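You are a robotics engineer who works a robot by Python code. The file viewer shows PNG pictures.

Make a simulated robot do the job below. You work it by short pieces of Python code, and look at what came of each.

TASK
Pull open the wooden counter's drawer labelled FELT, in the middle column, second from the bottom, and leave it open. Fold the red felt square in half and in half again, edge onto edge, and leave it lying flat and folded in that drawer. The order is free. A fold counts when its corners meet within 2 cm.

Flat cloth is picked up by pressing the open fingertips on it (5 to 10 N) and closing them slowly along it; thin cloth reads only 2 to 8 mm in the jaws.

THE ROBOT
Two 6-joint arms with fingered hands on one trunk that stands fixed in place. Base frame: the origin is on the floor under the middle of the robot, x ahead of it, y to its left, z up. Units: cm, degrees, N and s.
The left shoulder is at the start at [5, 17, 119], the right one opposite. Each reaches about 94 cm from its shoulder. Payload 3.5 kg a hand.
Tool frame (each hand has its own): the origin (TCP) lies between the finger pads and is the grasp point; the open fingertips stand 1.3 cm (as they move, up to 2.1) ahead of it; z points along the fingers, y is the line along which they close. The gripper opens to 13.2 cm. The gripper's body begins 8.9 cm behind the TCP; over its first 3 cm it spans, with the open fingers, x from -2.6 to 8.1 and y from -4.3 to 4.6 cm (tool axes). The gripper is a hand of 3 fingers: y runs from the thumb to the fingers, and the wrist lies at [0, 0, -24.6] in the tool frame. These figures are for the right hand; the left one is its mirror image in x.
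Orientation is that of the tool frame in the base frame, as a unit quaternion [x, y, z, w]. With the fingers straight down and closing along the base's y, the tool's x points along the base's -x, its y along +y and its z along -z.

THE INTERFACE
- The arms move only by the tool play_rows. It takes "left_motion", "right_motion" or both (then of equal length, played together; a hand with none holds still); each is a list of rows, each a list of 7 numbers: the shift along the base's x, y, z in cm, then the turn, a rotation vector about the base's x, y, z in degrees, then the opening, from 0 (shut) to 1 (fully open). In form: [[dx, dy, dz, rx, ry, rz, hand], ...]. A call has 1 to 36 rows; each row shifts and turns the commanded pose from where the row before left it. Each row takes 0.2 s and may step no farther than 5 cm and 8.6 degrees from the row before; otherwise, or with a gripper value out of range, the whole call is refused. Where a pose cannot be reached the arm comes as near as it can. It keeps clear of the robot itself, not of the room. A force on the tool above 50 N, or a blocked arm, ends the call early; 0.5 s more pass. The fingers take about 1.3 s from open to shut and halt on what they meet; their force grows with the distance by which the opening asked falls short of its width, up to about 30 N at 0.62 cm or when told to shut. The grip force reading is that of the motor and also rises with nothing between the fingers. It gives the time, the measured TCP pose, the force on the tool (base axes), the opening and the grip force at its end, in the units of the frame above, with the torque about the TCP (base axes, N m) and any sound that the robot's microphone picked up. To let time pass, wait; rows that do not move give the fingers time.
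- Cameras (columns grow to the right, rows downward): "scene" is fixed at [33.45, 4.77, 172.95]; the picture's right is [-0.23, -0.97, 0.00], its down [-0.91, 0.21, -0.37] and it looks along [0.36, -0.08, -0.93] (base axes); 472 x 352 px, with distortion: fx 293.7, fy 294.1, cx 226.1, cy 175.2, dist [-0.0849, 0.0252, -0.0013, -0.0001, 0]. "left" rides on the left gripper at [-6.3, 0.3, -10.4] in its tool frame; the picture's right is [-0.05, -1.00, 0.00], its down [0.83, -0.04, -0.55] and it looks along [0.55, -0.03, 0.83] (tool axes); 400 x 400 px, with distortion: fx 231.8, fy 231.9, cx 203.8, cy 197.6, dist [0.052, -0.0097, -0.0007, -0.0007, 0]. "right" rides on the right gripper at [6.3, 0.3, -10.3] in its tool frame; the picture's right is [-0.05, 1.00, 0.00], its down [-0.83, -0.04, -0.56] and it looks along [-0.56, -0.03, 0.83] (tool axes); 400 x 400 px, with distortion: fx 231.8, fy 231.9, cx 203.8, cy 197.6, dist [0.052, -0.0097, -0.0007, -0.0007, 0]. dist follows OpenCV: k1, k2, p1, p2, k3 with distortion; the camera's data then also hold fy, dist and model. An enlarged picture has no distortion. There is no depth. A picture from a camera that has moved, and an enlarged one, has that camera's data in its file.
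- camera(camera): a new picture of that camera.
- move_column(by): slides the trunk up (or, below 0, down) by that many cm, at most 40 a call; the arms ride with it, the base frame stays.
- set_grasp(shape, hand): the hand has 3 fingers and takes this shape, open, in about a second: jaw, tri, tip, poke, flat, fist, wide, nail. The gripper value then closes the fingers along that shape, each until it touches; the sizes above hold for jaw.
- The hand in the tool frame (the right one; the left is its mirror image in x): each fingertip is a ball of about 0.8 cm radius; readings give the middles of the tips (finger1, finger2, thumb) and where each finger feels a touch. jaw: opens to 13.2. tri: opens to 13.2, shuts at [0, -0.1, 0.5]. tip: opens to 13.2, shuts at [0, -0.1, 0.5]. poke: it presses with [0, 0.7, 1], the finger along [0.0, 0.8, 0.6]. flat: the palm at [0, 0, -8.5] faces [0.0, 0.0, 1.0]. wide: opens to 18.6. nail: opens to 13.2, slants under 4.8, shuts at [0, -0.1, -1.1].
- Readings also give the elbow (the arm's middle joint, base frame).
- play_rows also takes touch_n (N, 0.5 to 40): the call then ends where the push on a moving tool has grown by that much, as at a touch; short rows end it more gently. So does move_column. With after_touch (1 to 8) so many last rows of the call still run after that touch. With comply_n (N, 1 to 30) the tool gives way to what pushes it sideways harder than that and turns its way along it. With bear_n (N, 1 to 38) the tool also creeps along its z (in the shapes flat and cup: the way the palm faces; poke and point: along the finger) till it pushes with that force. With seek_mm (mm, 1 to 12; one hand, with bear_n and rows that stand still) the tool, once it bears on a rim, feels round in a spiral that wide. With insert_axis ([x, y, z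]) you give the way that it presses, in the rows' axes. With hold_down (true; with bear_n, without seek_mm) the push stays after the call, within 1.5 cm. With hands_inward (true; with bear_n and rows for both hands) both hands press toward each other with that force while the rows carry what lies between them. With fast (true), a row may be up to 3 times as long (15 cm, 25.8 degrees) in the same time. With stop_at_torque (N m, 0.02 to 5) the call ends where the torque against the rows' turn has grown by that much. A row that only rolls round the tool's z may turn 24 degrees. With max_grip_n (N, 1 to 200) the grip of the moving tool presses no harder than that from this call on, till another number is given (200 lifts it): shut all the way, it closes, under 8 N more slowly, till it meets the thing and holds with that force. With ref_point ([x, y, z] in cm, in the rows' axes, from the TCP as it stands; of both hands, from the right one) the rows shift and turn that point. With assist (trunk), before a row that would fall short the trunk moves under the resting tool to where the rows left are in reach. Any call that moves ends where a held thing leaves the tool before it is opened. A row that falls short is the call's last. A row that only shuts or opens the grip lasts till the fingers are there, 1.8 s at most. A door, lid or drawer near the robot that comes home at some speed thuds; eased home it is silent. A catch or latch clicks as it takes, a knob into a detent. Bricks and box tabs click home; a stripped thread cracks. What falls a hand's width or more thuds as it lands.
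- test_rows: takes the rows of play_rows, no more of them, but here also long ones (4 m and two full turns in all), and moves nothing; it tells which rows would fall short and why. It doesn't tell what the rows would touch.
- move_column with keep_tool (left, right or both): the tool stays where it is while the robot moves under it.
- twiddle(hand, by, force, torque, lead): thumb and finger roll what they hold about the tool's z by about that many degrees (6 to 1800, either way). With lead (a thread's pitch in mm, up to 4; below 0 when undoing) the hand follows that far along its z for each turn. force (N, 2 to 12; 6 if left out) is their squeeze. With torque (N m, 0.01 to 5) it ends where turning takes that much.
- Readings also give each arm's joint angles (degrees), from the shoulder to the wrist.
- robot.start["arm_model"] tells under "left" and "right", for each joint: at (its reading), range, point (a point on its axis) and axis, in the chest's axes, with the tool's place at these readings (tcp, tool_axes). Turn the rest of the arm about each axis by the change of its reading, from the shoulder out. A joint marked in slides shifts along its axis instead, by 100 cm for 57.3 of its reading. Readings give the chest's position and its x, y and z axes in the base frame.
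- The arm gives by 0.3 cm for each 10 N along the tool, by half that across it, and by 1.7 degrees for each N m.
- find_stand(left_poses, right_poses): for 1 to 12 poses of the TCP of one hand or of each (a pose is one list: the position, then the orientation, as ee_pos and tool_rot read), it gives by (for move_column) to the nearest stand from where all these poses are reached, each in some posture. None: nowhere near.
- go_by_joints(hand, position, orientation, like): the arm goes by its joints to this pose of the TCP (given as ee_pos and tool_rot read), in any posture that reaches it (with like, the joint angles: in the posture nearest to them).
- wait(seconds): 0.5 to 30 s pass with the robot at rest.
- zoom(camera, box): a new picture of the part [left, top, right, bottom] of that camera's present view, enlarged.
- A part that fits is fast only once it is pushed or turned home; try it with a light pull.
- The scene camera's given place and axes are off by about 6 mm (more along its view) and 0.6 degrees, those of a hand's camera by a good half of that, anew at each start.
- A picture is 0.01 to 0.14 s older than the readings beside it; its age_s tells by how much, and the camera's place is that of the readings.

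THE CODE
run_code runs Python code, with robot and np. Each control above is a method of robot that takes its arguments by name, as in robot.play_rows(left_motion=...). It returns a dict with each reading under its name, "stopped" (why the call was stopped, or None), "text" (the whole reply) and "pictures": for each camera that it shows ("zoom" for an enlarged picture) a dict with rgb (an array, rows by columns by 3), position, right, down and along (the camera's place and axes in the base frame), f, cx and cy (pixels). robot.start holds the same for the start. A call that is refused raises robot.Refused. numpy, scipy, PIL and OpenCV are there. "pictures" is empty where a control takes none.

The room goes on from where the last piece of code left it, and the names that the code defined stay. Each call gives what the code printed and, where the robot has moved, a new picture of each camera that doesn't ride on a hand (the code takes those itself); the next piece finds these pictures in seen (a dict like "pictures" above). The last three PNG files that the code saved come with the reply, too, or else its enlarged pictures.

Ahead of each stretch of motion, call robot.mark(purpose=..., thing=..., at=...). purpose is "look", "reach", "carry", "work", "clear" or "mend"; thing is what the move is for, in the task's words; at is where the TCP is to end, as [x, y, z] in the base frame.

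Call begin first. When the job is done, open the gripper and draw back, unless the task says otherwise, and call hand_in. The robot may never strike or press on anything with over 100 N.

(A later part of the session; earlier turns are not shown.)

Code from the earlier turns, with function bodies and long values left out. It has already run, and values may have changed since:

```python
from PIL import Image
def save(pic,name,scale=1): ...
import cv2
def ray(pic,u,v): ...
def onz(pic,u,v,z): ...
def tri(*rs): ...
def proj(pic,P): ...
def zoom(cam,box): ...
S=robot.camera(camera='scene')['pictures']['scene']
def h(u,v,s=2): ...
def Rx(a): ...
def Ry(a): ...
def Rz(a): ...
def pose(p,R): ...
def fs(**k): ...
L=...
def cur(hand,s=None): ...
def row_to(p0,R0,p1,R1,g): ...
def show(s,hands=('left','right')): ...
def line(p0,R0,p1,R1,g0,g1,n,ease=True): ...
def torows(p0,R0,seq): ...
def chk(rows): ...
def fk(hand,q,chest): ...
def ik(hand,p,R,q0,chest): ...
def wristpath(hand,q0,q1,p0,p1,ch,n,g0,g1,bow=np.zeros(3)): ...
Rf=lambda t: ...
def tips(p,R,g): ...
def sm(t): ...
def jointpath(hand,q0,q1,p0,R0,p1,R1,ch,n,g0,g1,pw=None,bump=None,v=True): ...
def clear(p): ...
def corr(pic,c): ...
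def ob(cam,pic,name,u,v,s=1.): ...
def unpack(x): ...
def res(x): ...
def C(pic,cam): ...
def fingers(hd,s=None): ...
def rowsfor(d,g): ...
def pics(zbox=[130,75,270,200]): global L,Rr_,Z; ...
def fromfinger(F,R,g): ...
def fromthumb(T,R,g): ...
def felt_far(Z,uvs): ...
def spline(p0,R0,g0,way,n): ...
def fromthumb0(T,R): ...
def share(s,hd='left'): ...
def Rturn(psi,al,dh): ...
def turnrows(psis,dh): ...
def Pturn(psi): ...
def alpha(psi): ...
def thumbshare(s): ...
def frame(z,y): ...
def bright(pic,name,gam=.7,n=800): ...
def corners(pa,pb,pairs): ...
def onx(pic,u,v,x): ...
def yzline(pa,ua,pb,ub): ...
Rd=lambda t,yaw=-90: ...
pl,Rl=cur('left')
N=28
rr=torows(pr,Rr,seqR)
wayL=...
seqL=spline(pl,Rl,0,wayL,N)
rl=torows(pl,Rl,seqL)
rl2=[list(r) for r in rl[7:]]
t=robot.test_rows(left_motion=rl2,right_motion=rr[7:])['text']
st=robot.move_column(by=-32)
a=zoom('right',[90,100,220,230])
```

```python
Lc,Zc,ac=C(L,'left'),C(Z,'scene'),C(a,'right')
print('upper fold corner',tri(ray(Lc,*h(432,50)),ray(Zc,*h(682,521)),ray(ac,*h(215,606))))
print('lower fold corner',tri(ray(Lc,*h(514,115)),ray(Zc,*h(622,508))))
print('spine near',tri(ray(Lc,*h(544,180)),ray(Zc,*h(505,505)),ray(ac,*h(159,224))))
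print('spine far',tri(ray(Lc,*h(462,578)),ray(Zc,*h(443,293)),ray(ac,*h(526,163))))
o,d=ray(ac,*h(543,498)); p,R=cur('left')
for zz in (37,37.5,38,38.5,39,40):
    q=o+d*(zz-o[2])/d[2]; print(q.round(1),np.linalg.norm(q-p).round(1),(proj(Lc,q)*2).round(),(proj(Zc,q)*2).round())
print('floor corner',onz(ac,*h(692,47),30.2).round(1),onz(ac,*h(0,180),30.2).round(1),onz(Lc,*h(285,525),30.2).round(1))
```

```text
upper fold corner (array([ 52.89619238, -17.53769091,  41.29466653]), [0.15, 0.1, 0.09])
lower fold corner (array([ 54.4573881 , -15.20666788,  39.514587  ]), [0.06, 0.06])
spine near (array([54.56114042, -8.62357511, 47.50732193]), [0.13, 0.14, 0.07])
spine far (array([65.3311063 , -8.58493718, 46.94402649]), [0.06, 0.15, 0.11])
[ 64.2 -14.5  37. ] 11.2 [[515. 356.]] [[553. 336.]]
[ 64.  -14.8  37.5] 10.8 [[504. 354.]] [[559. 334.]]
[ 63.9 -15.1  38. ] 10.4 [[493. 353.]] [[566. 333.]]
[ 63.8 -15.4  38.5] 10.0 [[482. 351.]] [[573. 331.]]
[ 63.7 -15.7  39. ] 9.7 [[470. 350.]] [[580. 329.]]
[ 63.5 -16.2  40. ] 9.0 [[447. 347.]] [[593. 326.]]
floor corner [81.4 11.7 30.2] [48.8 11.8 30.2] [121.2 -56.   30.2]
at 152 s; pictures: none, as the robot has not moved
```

```python
p,R=cur('left')
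way=[([59.8,-15.5,44.5],Rd(49,-88),0),([59.8,-18.2,41.6],Rd(49,-88),0),([59.8,-17.7,40.1],Rd(49.5,-88),0),([59.8,-15.7,38.8],Rd(50,-88),0),([59.8,-13.9,36.8],Rd(50,-88),0),([59.8,-13.1,34.4],Rd(49,-88),0)]
seq=spline(p,R,0,way,22)
rl=torows(p,R,seq);chk(rl)
t=robot.test_rows(left_motion=rl+[[0,0,-2.3,0,0,0,0]])['text'];print(t)
if t.startswith('every'):
    st=robot.play_rows(left_motion=rl); show(st,['left'])
    pics([195,175,285,250])
    a=zoom('right',[90,100,220,230]); bright(a,'r.png',.8)
```

```text
22 rows; max step 1.03 0.37
every row is in reach
left fingertips at the last pose, as now bent (base frame): [[58.7, -14.1, 32.3], [61.1, -14.0, 32.4], [59.9, -12.8, 30.9]]
t 157.7 stopped None
left [ 59.94 -13.17  34.39] z [ 0.03 -0.76 -0.65] y [ 0.03 -0.65  0.76] F [0.4, 1.5, 1.1] op 0.09 gf 15.0 
   tips [[58.8, -14.2, 34.6], [61.2, -14.1, 34.7], [59.9, -12.8, 33.1]] tool [[-1.2, 0.74, 0.6], [1.18, 0.86, 0.53], [-0.03, -1.19, 0.52]] j [-11.9, 61.8, 0.0, 11.8, 56.7, -61.6, -104.5]
at 158 s; pictures: scene, l.png, z.png, r.png
```

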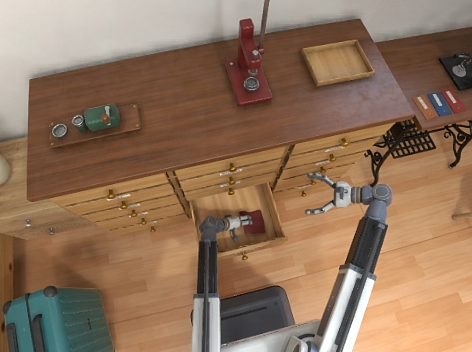

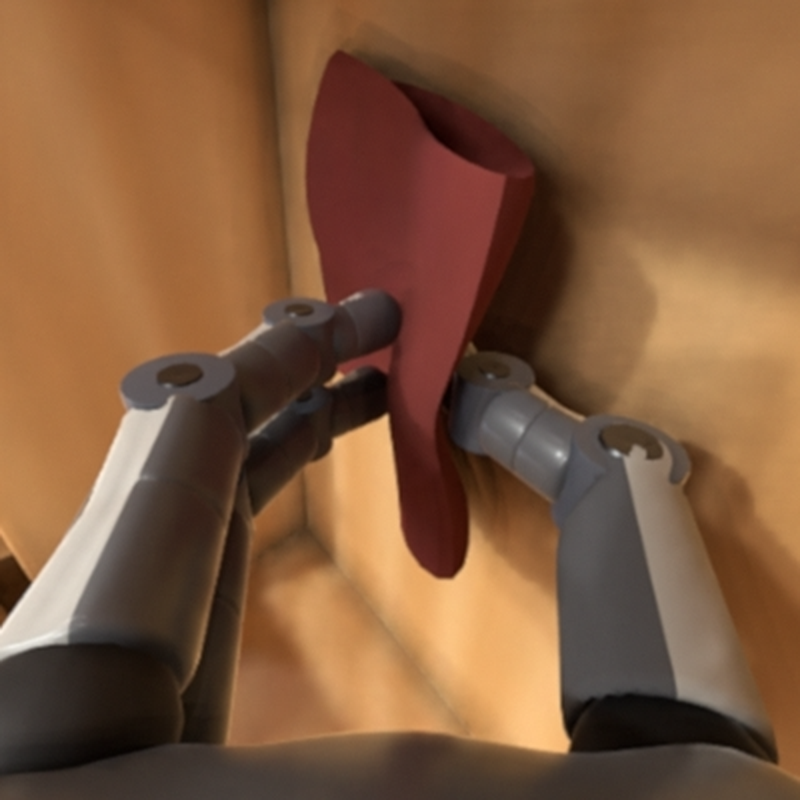

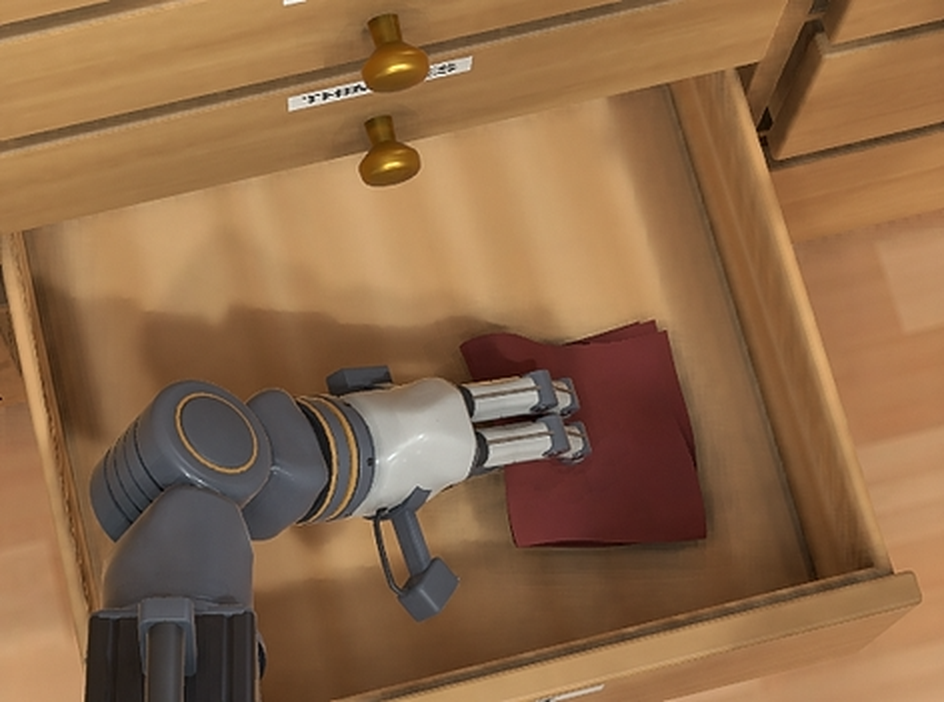

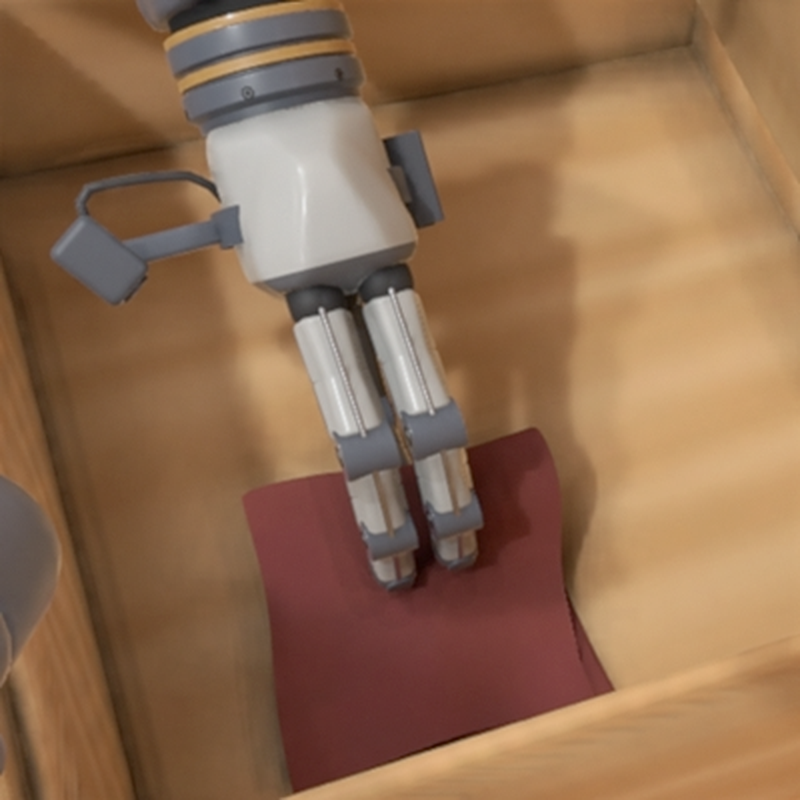

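```python
Lc,Zc,ac=C(L,'left'),C(Z,'scene'),C(a,'right')
print('upper fold corner',tri(ray(Lc,*h(340,50)),ray(Zc,*h(706,538))))
print('free',tri(ray(Lc,*h(341,375)),ray(Zc,*h(653,320))),[onz(Zc,*h(*uv),30.8).round(1) for uv in [(640,320),(653,320),(666,331)]])
st=robot.play_rows(left_motion=[[0,.1,-.35,0,0,0,0]]*6,touch_n=2.5); show(st,['left'])
pics([215,190,275,245])
```

```text
upper fold corner (array([ 53.3405521 , -20.29724792,  31.20499862]), [0.16, 0.16])
free (array([ 65.28946262, -20.65139221,  31.22500149]), [0.25, 0.25]) [array([ 65.3, -20.2,  30.8]), array([ 65.2, -20.9,  30.8]), array([ 64.4, -21.4,  30.8])]
t 159.2 stopped stopped in row 5 (left hand): the force on the tool changed by as much as was asked; the commanded pose now lies on the row's line, as far along as the tool got
left [ 59.79 -12.9   33.43] z [ 0.04 -0.76 -0.65] y [ 0.03 -0.65  0.76] F [0.6, -0.2, 3.2] op 0.11 gf 14.9 
   tips [[58.6, -13.9, 33.6], [61.1, -13.9, 33.9], [59.7, -12.5, 32.2]] tool [[-1.2, 0.74, 0.6], [1.23, 1.01, 0.46], [-0.03, -1.19, 0.52]] j [-11.7, 61.0, 0.0, 12.0, 57.1, -61.2, -105.4]
at 159 s; pictures: scene, l.png, r.png, z.png
```

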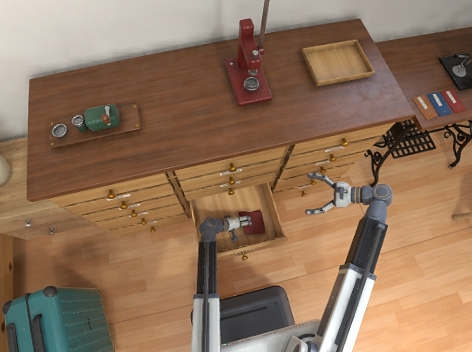

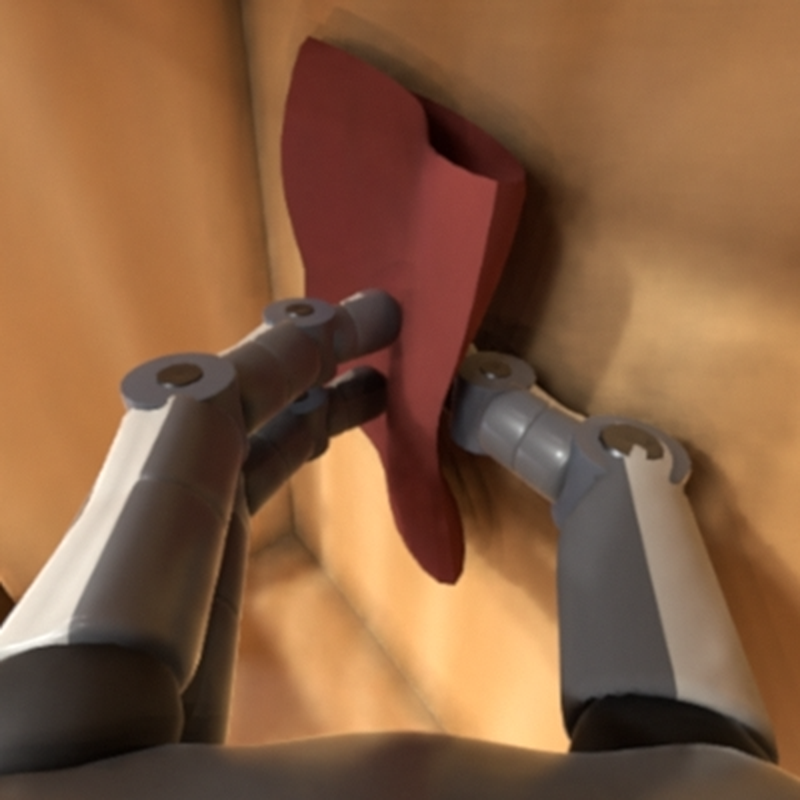

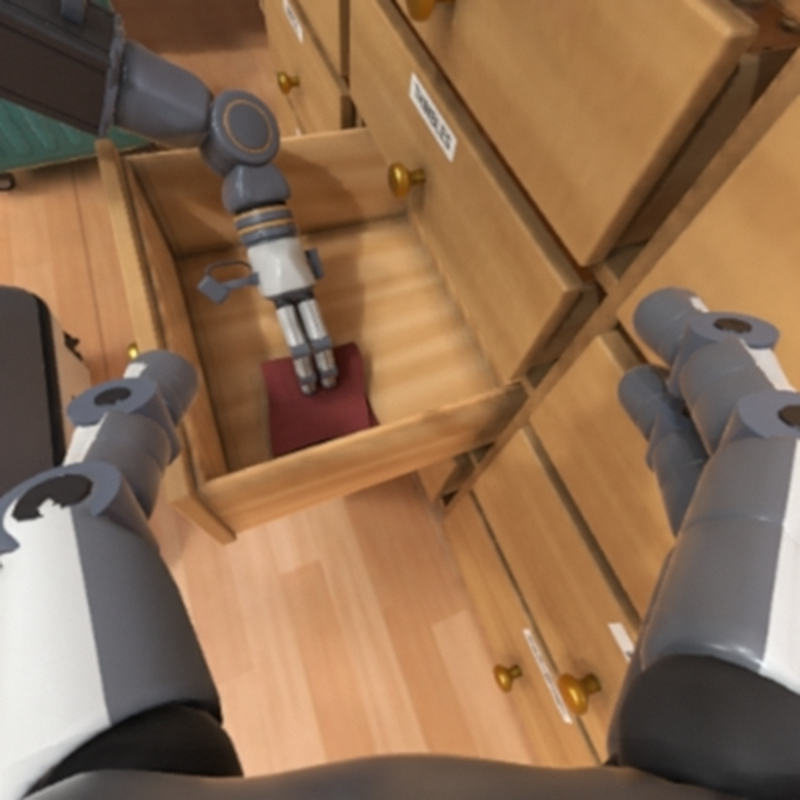

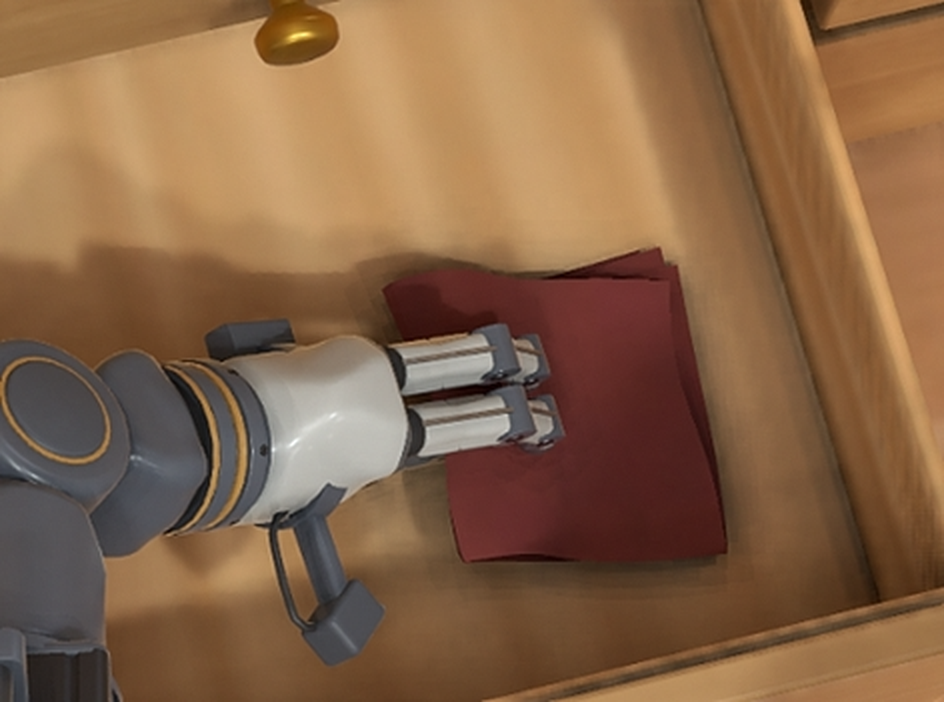

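```python
p,R=cur('left')
W=[(-12.4,32.45,47,.08),(-11.8,32.2,41,.18),(-10.8,31.9,34,.27),(-9.4,31.7,28,.35),(-7.8,31.7,24,.42)]
seq=spline(p,R,0,[(fromthumb([59.8,y,z],Rd(t,-88),g),Rd(t,-88),g) for y,z,t,g in W],12)
rl=torows(p,R,seq);chk(rl)
t=robot.test_rows(left_motion=rl)['text'];print(t)
if t.startswith('every'):
    robot.mark(purpose='clear',thing='folded red felt square',at=seq[-1][0].tolist())
    st=robot.play_rows(left_motion=rl); show(st,['left'])
    pics([215,190,275,245])
    a=zoom('right',[100,130,210,240]); bright(a,'r.png',.8)
```

```text
12 rows; max step 0.47 2.52
every row is in reach
left fingertips at the last pose, as now bent (base frame): [[58.9, -11.8, 33.3], [61.3, -12.0, 33.5], [60.0, -10.0, 32.6]]
t 162.0 stopped None
left [ 59.99 -11.09  33.87] z [ 0.01 -0.4  -0.92] y [ 0.03 -0.92  0.4 ] F [-0.1, -3.3, 7.9] op 5.54 gf 0.0 
   tips [[58.9, -14.5, 34.8], [61.3, -14.4, 34.8], [59.9, -8.0, 32.1]] tool [[-1.18, 3.46, 0.52], [1.19, 3.49, 0.49], [0.02, -3.55, 0.34]] j [-18.2, 67.7, 0.0, 11.7, 25.4, -61.8, -80.9]
   left_touch [None, None, [0.19, -3.85, 1.27]]
at 162 s; pictures: scene, l.png, z.png, r.png
```

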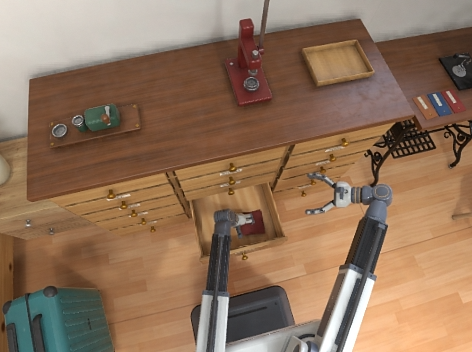

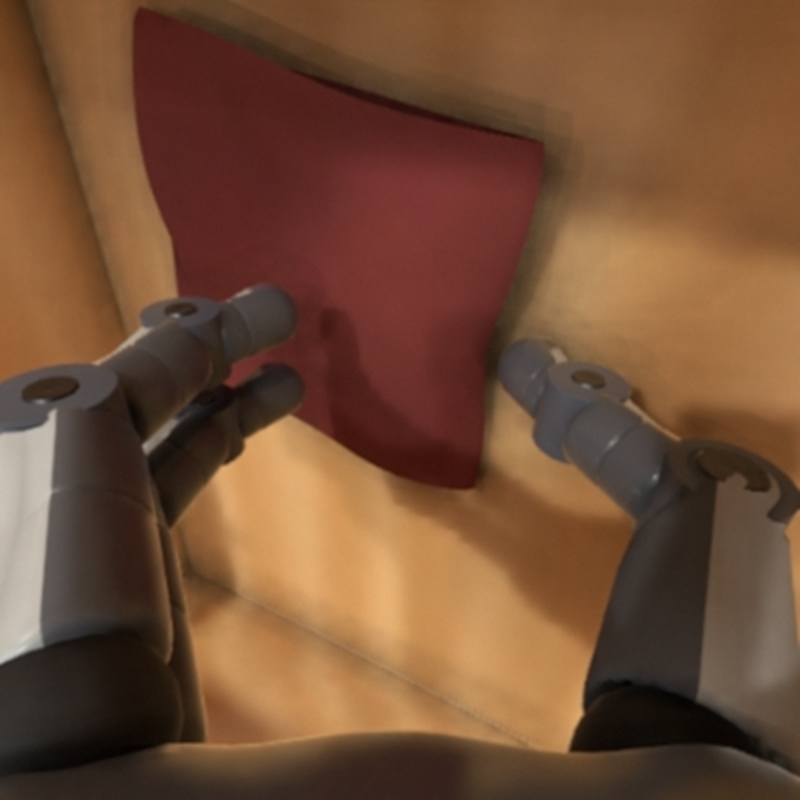

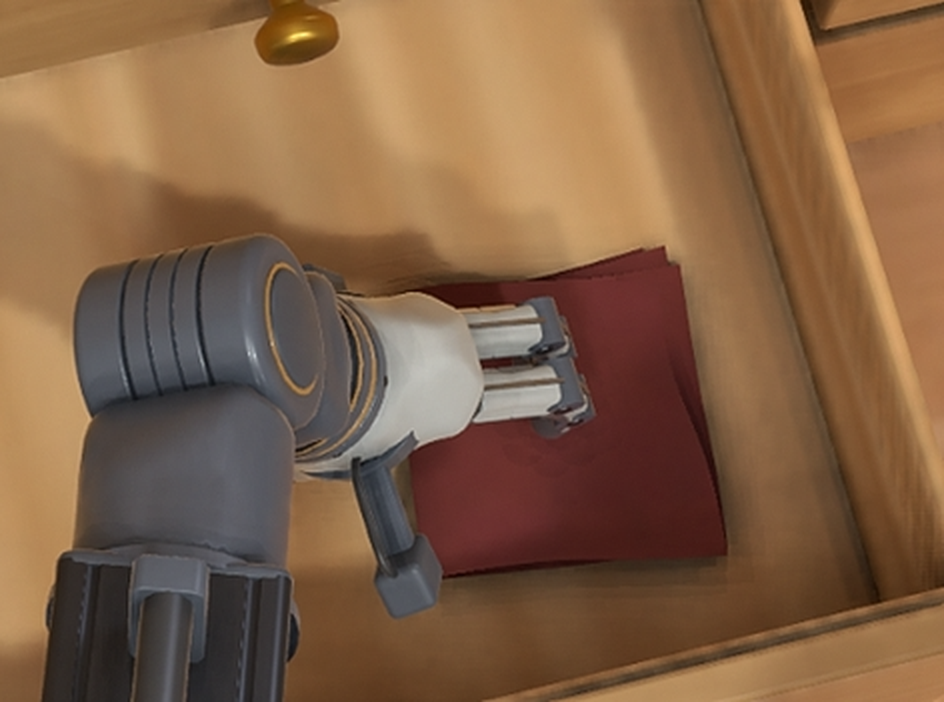

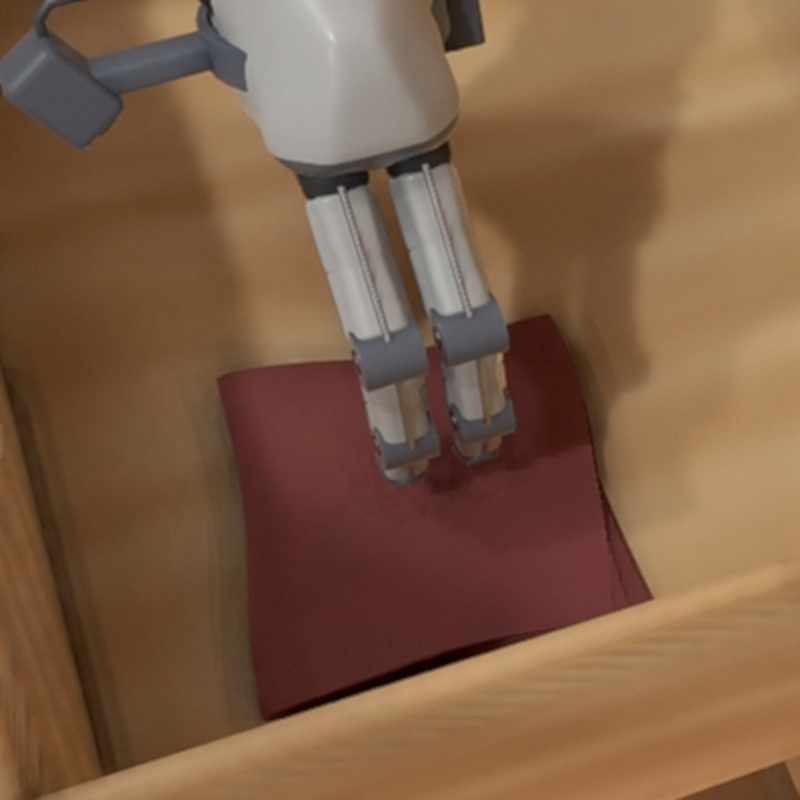

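```python
p,R=cur('left')
Rup=Rd(15,-88)
Pup=np.array([60.5,-13,42.5])
seq=spline(p,R,.42,[(p+[0,.2,2.5],R,.5),(Pup,Rup,1)],9)
rl=torows(p,R,seq);chk(rl)
cam=dict(L); cam['position']=Pup+(Rup*R.inv()).apply(np.array(L['position'])-p)
for k in ('right','down','along'): cam[k]=(Rup*R.inv()).apply(L[k])
print(proj(cam,[[65,-20.5,31.6],[53.3,-20.3,32],[65.5,-9,32]])*2)
t=robot.test_rows(left_motion=rl)['text'];print(t)
if t.startswith('every'):
    robot.mark(purpose='clear',thing='folded red felt square',at=Pup.tolist())
    st=robot.play_rows(left_motion=rl); show(st,['left'])
    pics([225,195,275,240])
    a=zoom('right',[100,130,210,240]); bright(a,'r.png',.8)
```

```text
9 rows; max step 1.18 1.88
[[316.40249454 318.60581338]
 [305.8881601   34.82967321]
 [531.61940143 374.59486759]]
every row is in reach
left fingertips at the last pose, as now bent (base frame): [[59.5, -16.4, 42.6], [61.9, -16.3, 42.6], [60.4, -9.4, 40.9]]
t 164.3 stopped None
left [ 60.43 -12.67  42.2 ] z [ 0.01 -0.26 -0.97] y [ 0.04 -0.96  0.26] F [0.3, -0.7, -0.3] op 13.22 gf 0.0 
   tips [[59.6, -20.0, 43.6], [61.9, -19.9, 43.7], [60.2, -5.6, 39.9]] tool [[-1.12, 7.4, 0.58], [1.22, 7.42, 0.47], [0.02, -7.47, 0.4]] j [-22.9, 76.8, 0.0, 11.2, 14.6, -70.8, -69.2]
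at 164 s; pictures: scene, l.png, z.png, r.png
```

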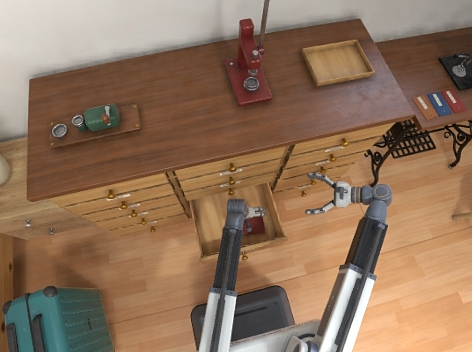

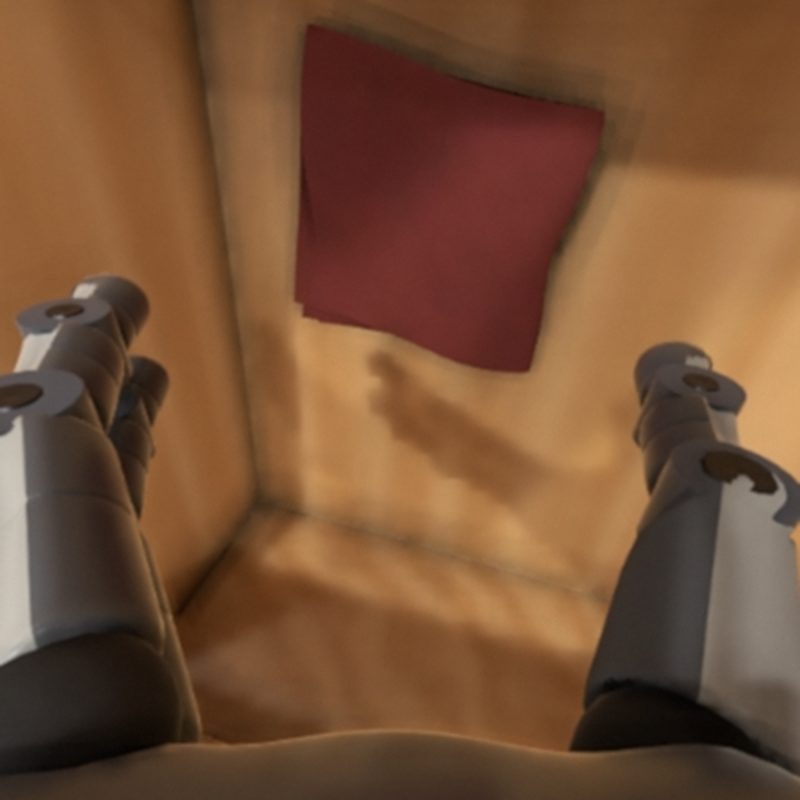

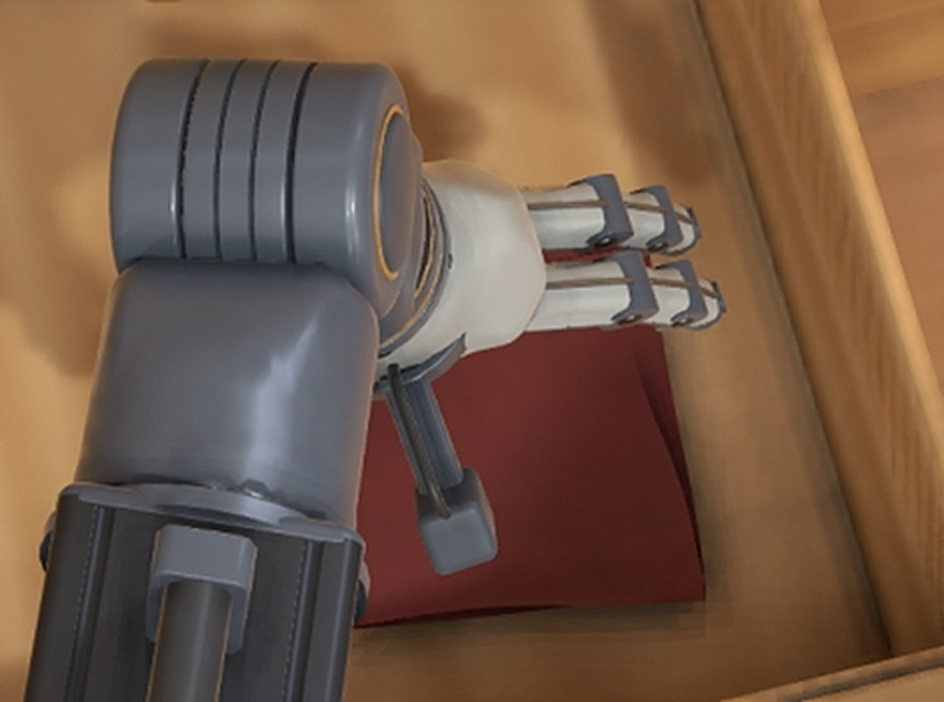

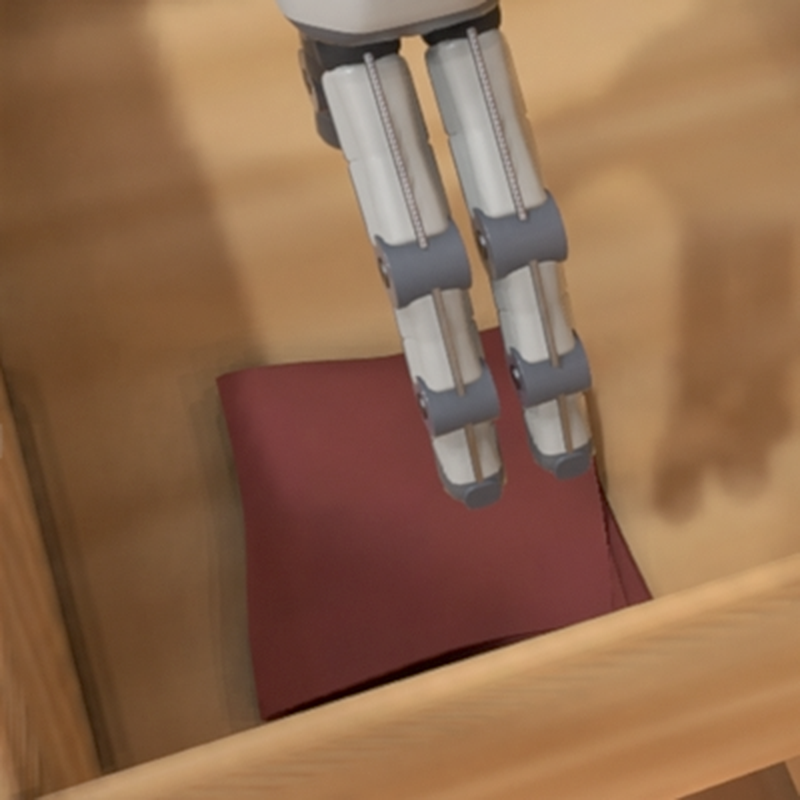

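```python
b1=zoom('left',[130,120,197,187])
acc=np.mean([zoom('left',[130,120,197,187])['rgb'].astype(float) for _ in range(4)],axis=0)
im=np.clip((acc-20)/110,0,1)*255
Image.fromarray(im.astype('uint8')).resize((800,800),Image.LANCZOS).save('a.png')
g=acc[...,0]; g=cv2.GaussianBlur(g,(0,0),1.0); g=np.clip((g-np.percentile(g[:200,150:],1))/(np.percentile(g[:200,150:],99)-np.percentile(g[:200,150:],1)+15),0,1)*255
Image.fromarray(g.astype('uint8')).resize((800,800),Image.LANCZOS).save('b.png')
b3=zoom('left',[135,0,320,195]); bright(b3,'c.png',.6)
```

```text
at 164 s; pictures: a.png, b.png, c.png
```

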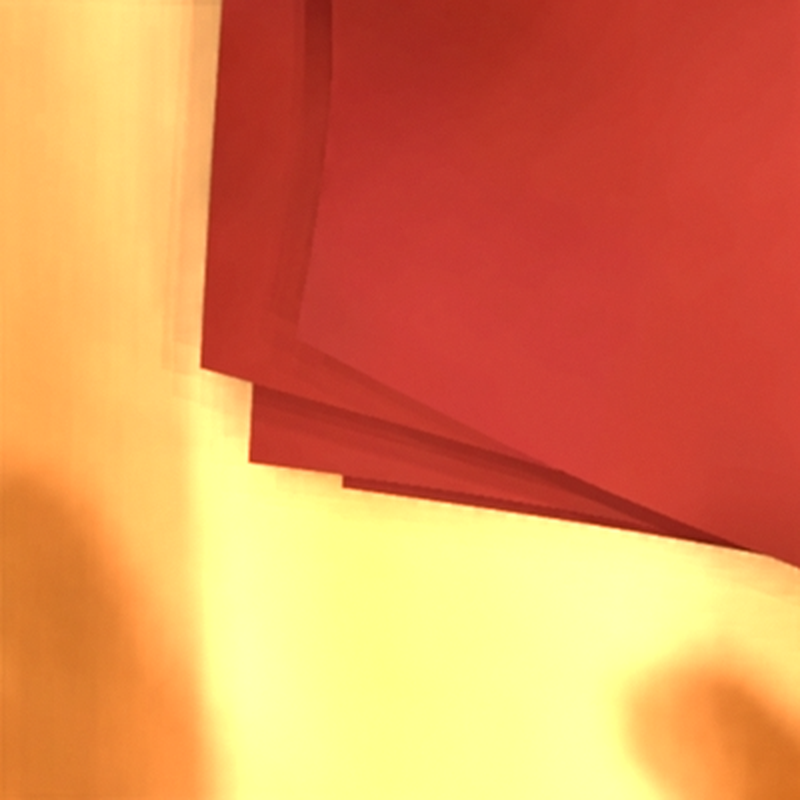

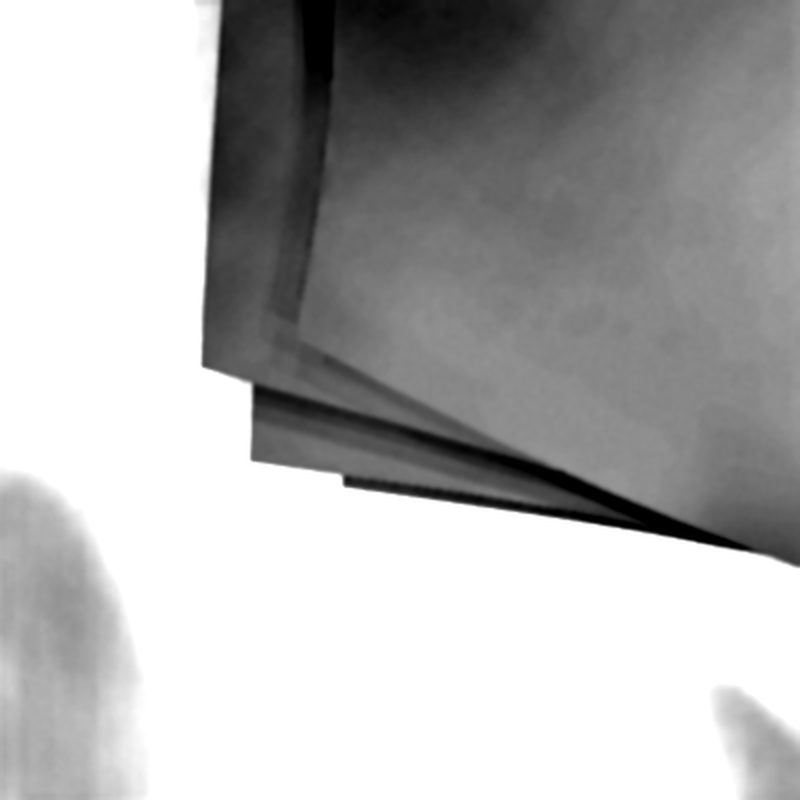

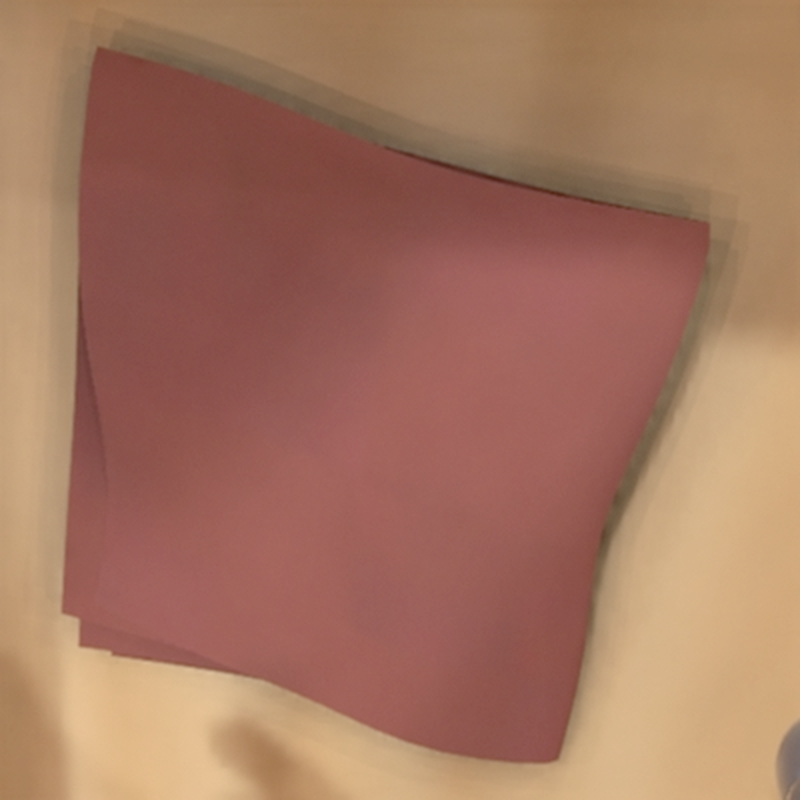

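```python
Zp=C(zoom('scene',[215,190,275,245]),'scene'); b1c=C(b1,'left'); b3c=C(b3,'left'); ac=C(a,'right')
uvs=[(343,487),(250,462),(201,367),(298,338)]
Q=corners(b1c,Zp,list(zip(uvs,[(642,248),(664,245),(680,265),(669,280)])))
Q2=np.array([onz(b1c,*h(*uv),z) for uv,z in zip(uvs,(31.3,31.5,31.9,32.1))]); print(Q2.round(2)); print(np.linalg.norm(Q2[:,None]-Q2[None],axis=2).round(2))
print('fold corner',tri(ray(b3c,*h(98,47)),ray(ac,*h(262,716)),ray(Zp,*h(727,554))))
print('spine near',tri(ray(b3c,*h(709,223)),ray(ac,*h(217,378)),ray(Zp,*h(443,576))))
print('spine far',tri(ray(b3c,*h(558,760)),ray(ac,*h(548,316))))
```

```text
[ 65.17 -20.15  31.54] [0.1, 0.1]
[ 65.08 -21.02  31.59] [0.1, 0.1]
[ 64.14 -21.37  31.76] [0.12, 0.12]
[ 63.89 -20.82  31.14] [0.24, 0.24]
[[0.   0.88 1.61 1.5 ]
 [0.88 0.   1.02 1.29]
 [1.61 1.02 0.   0.87]
 [1.5  1.29 0.87 0.  ]]
[[ 65.37 -20.19  31.3 ]
 [ 65.2  -21.    31.5 ]
 [ 64.18 -21.23  31.9 ]
 [ 63.64 -20.2   32.1 ]]
[[0.   0.85 1.69 1.9 ]
 [0.85 0.   1.12 1.85]
 [1.69 1.12 0.   1.17]
 [1.9  1.85 1.17 0.  ]]
fold corner (array([ 52.84553259, -19.94899992,  31.89966827]), [0.16, 0.07, 0.13])
spine near (array([54.43616406, -8.99655323, 33.11517771]), [0.26, 0.04, 0.23])
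spine far (array([65.52815089, -8.81234132, 31.3772641 ]), [0.14, 0.14])
at 164 s; pictures: 501_zoom.png
```

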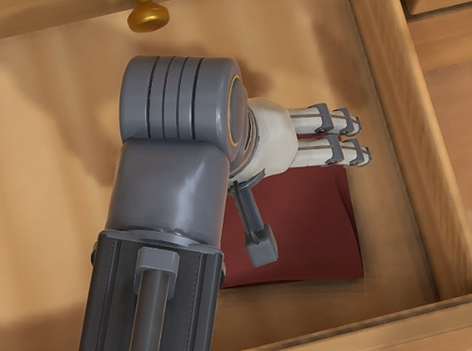

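```python
import os
fs_=sorted(os.listdir('.'),key=lambda f:os.path.getmtime(f))
print(len(fs_),fs_[-45:])
```

```text
19 ['now.json', 'printed.txt', 'z1.png', 'z2.png', 'z3.png', 'z4.png', 'z5.png', 'z6.png', 'l.png', 'z.png', 'r.png', 'a.png', 'b.png', 'c.png', 'pics', '.new', '.shown', '.mark', '.link']
at 164 s; pictures: none, as the robot has not moved
```

```python
print(sorted(os.listdir('pics'))[-30:])
```

```text
['485_zoom.json', '485_zoom.png', '486_zoom.json', '486_zoom.png', '487_scene.json', '487_scene.png', '490_left.json', '490_left.png', '491_right.json', '491_right.png', '492_zoom.json', '492_zoom.png', '493_zoom.json', '493_zoom.png', '494_scene.json', '494_scene.png', '495_zoom.json', '495_zoom.png', '496_zoom.json', '496_zoom.png', '497_zoom.json', '497_zoom.png', '498_zoom.json', '498_zoom.png', '499_zoom.json', '499_zoom.png', '500_zoom.json', '500_zoom.png', '501_zoom.json', '501_zoom.png']
at 164 s; pictures: none, as the robot has not moved
```

```python
im=np.array(Image.open('pics/485_zoom.png').convert('RGB')).astype(float); print(im.shape)
crop=im[112:172,290:350]
g=crop[...,0]+.5*crop[...,1]+.5*crop[...,2]
lo,hi=np.percentile(g[30:,:40],1)-15,np.percentile(g[30:,:40],99)+10
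Image.fromarray((np.clip((g-lo)/(hi-lo),0,1)*255).astype('uint8')).resize((840,840),Image.BICUBIC).save('a.png')
for z4 in (31.8,32.1,32.4,32.7):
    q=onz(b1c,*h(298,338),z4); print(z4,q.round(2),((proj(Zp,q)[0]+.5-[290,112])*14).round())
for q in Q2[:3]: print(q.round(2),((proj(Zp,q)[0]+.5-[290,112])*14).round())
```

```text
(351, 472, 3)
31.8 [ 63.78 -20.35  31.8 ] [530. 379.]
32.1 [ 63.64 -20.2   32.1 ] [518. 396.]
32.4 [ 63.5  -20.06  32.4 ] [506. 412.]
32.7 [ 63.36 -19.92  32.7 ] [494. 428.]
[ 65.37 -20.19  31.3 ] [416. 140.]
[ 65.2 -21.   31.5] [566. 126.]
[ 64.18 -21.23  31.9 ] [663. 272.]
at 164 s; pictures: a.png
```

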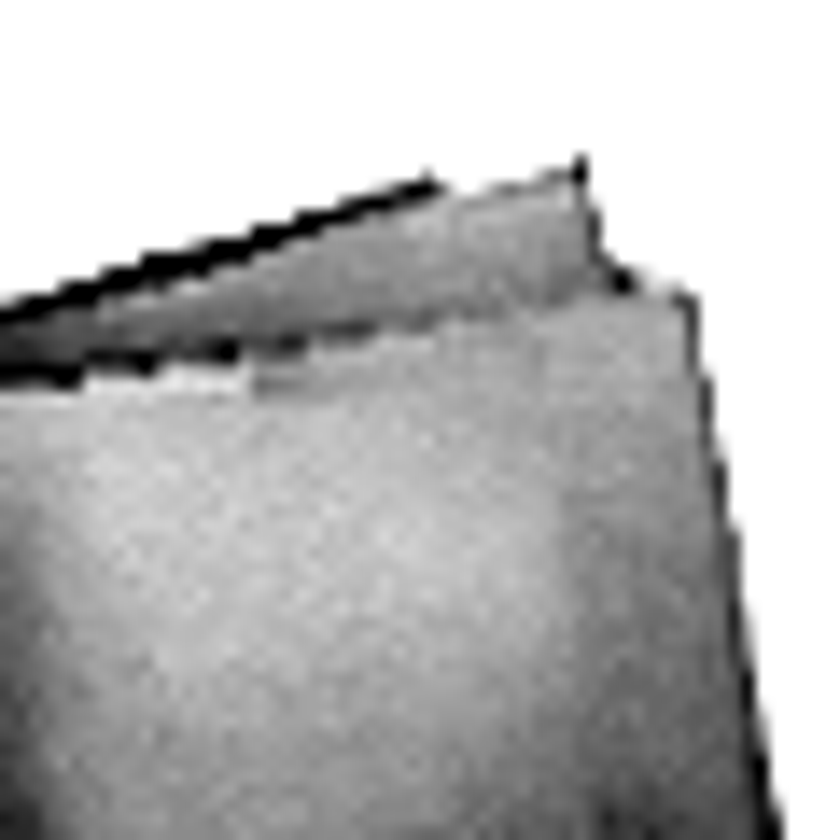

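```python
p,R=cur('left')
P2=np.array([58.5,-5,50])
seq=line(p,R,P2,Rd(24,-80),1,1,7)
rl=torows(p,R,seq);chk(rl)
t=robot.test_rows(left_motion=rl)['text'];print(t)
if t.startswith('every'):
    robot.mark(purpose='clear',thing='folded red felt square',at=P2.tolist())
    st=robot.play_rows(left_motion=rl); show(st,['left'])
    L=robot.camera(camera='left')['pictures']['left']; save(L,'l.png',2)
    u=proj(C(L,'left'),[64.5,-20.6,31.6])[0]; print(u)
    def avg(cam,box,n=8):
        ps=[zoom(cam,box) for _ in range(n)]; q=dict(ps[0]); q['rgb']=np.mean([x['rgb'].astype(float) for x in ps],axis=0); return q
    b4=avg('left',[int(u[0]-33),int(u[1]-33),int(u[0]+34),int(u[1]+34)])
    us=proj(C(S,'scene'),[64.5,-20.6,31.6])[0]
    s4=avg('scene',[int(us[0]-39),int(us[1]-29),int(us[0]+40),int(us[1]+30)])
    def enh(pic,cam,half,k,name):
        c=proj(C(pic,cam),[64.5,-20.6,31.6])[0].round().astype(int); x0,y0=c[0]-half,c[1]-half
        cr=pic['rgb'][y0:y0+2*half,x0:x0+2*half]; red=cr[...,0]>1.7*cr[...,1]; g=cr.sum(2)
        lo,hi=np.percentile(g[red],2)-5,np.percentile(g[red],99)+15
        Image.fromarray((np.clip((g-lo)/(hi-lo),0,1)*255).astype('uint8')).resize((2*half*k,2*half*k),Image.BICUBIC).save(name); return x0,y0,k
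    e1=enh(b4,'left',100,4,'a.png'); e2=enh(s4,'scene',30,14,'b.png'); print(e1,e2)
```

```text
7 rows; max step 1.98 2.11
every row is in reach
left fingertips at the last pose, as now bent (base frame): [[58.6, -12.3, 52.4], [61.0, -11.8, 52.5], [57.5, 1.4, 46.5]]
t 166.1 stopped None
left [58.64 -5.15 49.79] z [ 0.07 -0.4  -0.91] y [ 0.16 -0.9   0.4 ] F [0.1, -0.3, 0.2] op 13.22 gf 0.0 
   tips [[58.7, -12.2, 52.3], [61.0, -11.8, 52.4], [57.5, 1.4, 46.4]] tool [[-1.12, 7.4, 0.58], [1.22, 7.42, 0.47], [0.02, -7.47, 0.4]] j [-13.4, 81.7, 0.0, 6.7, 22.9, -72.9, -71.9]
[148.01623818 117.34184666]
(np.int64(97), np.int64(98), 4) (np.int64(205), np.int64(144), 14)
at 166 s; pictures: scene, l.png, a.png, b.png
```

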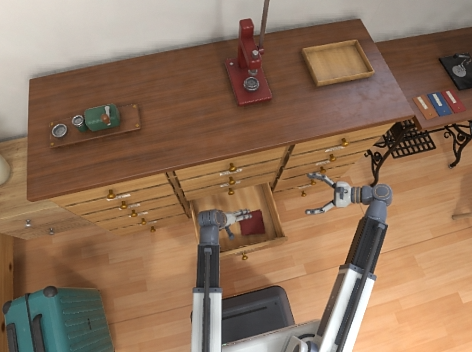

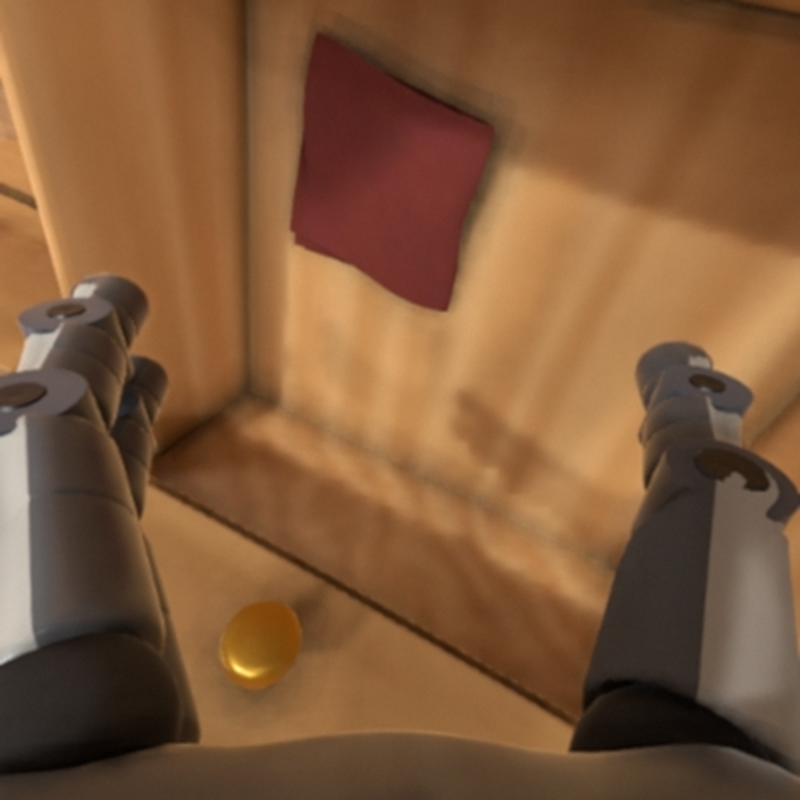

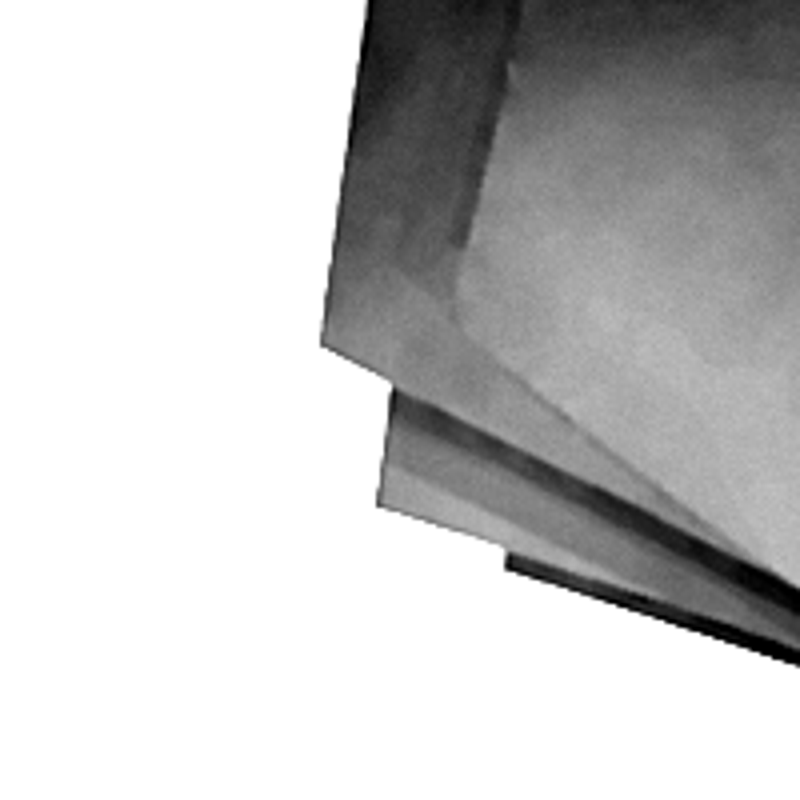

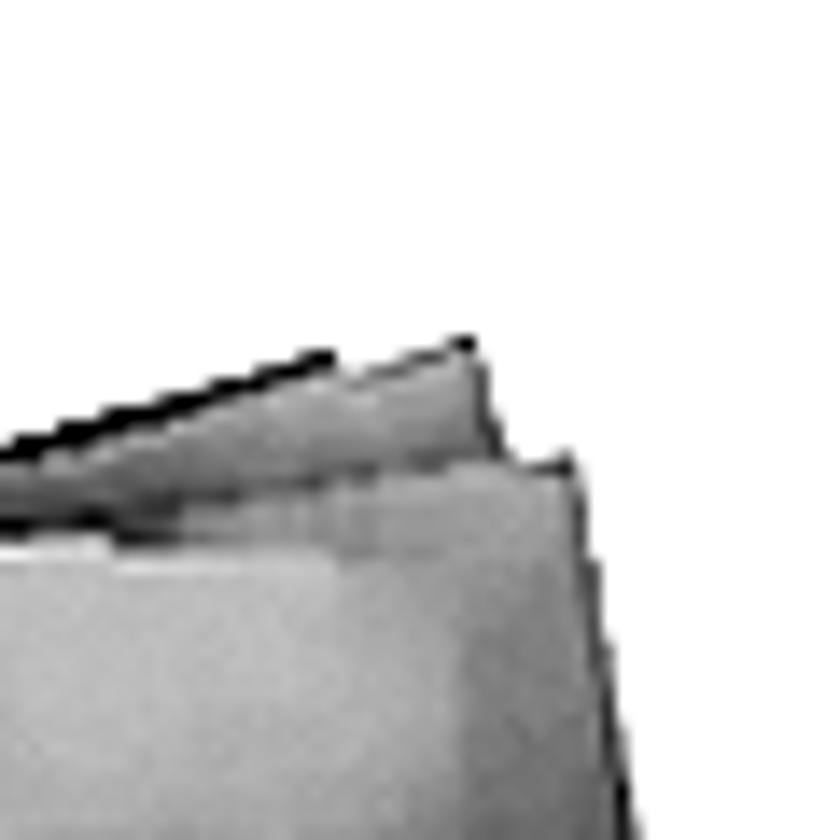

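```python
b4c,s4c=C(b4,'left'),C(s4,'scene')
def un(e,u,v): return ((u+.5)/e[2]-.5+e[0],(v+.5)/e[2]-.5+e[1])
ul=[(505,570),(377,505),(320,345),(452,328)]; usn=[(332,347),(473,336),(574,456),(448,562)]
for use in ('all','left+left','left+scene'):
    Q=[]
    for i in range(4):
        rs=[ray(b1c,*h(*uvs[i])),ray(b4c,*un(e1,*ul[i])),ray(s4c,*un(e2,*usn[i]))]
        rs={'all':rs,'left+left':rs[:2],'left+scene':rs[1:]}[use]
        Q.append(tri(*rs)[0])
    Q=np.array(Q); print(use,Q.round(2).tolist()); print(np.linalg.norm(Q[:,None]-Q[None],axis=2).round(2))
zf=zoom('scene',[160,160,310,270]); save(zf,'z.png',2)
zfc=C(zf,'scene')
rf=zoom('right',[100,130,210,240]); bright(rf,'r.png',.7)
A0=robot.start['pictures']['scene']['rgb'].astype('uint8'); A1=robot.camera(camera='scene')['pictures']['scene']['rgb'].astype('uint8')
Image.fromarray(np.vstack([A0[:180],A1[:180]])).resize((944,720),Image.LANCZOS).save('c.png')
```

```text
all [[65.32, -20.15, 31.25], [65.16, -20.97, 31.42], [64.28, -21.35, 31.53], [63.83, -20.42, 31.57]]
[[0.   0.85 1.61 1.55]
 [0.85 0.   0.96 1.45]
 [1.61 0.96 0.   1.04]
 [1.55 1.45 1.04 0.  ]]
left+left [[65.97, -20.73, 30.14], [65.85, -21.64, 30.23], [64.95, -22.06, 30.3], [64.4, -20.97, 30.53]]
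[[0.   0.92 1.69 1.64]
 [0.92 0.   1.   1.63]
 [1.69 1.   0.   1.24]
 [1.64 1.63 1.24 0.  ]]
left+scene [[65.34, -20.17, 31.12], [65.17, -21.0, 31.27], [64.29, -21.37, 31.39], [63.84, -20.43, 31.47]]
[[0.   0.86 1.62 1.56]
 [0.86 0.   0.97 1.47]
 [1.62 0.97 0.   1.05]
 [1.56 1.47 1.05 0.  ]]
at 166 s; pictures: z.png, r.png, c.png
```

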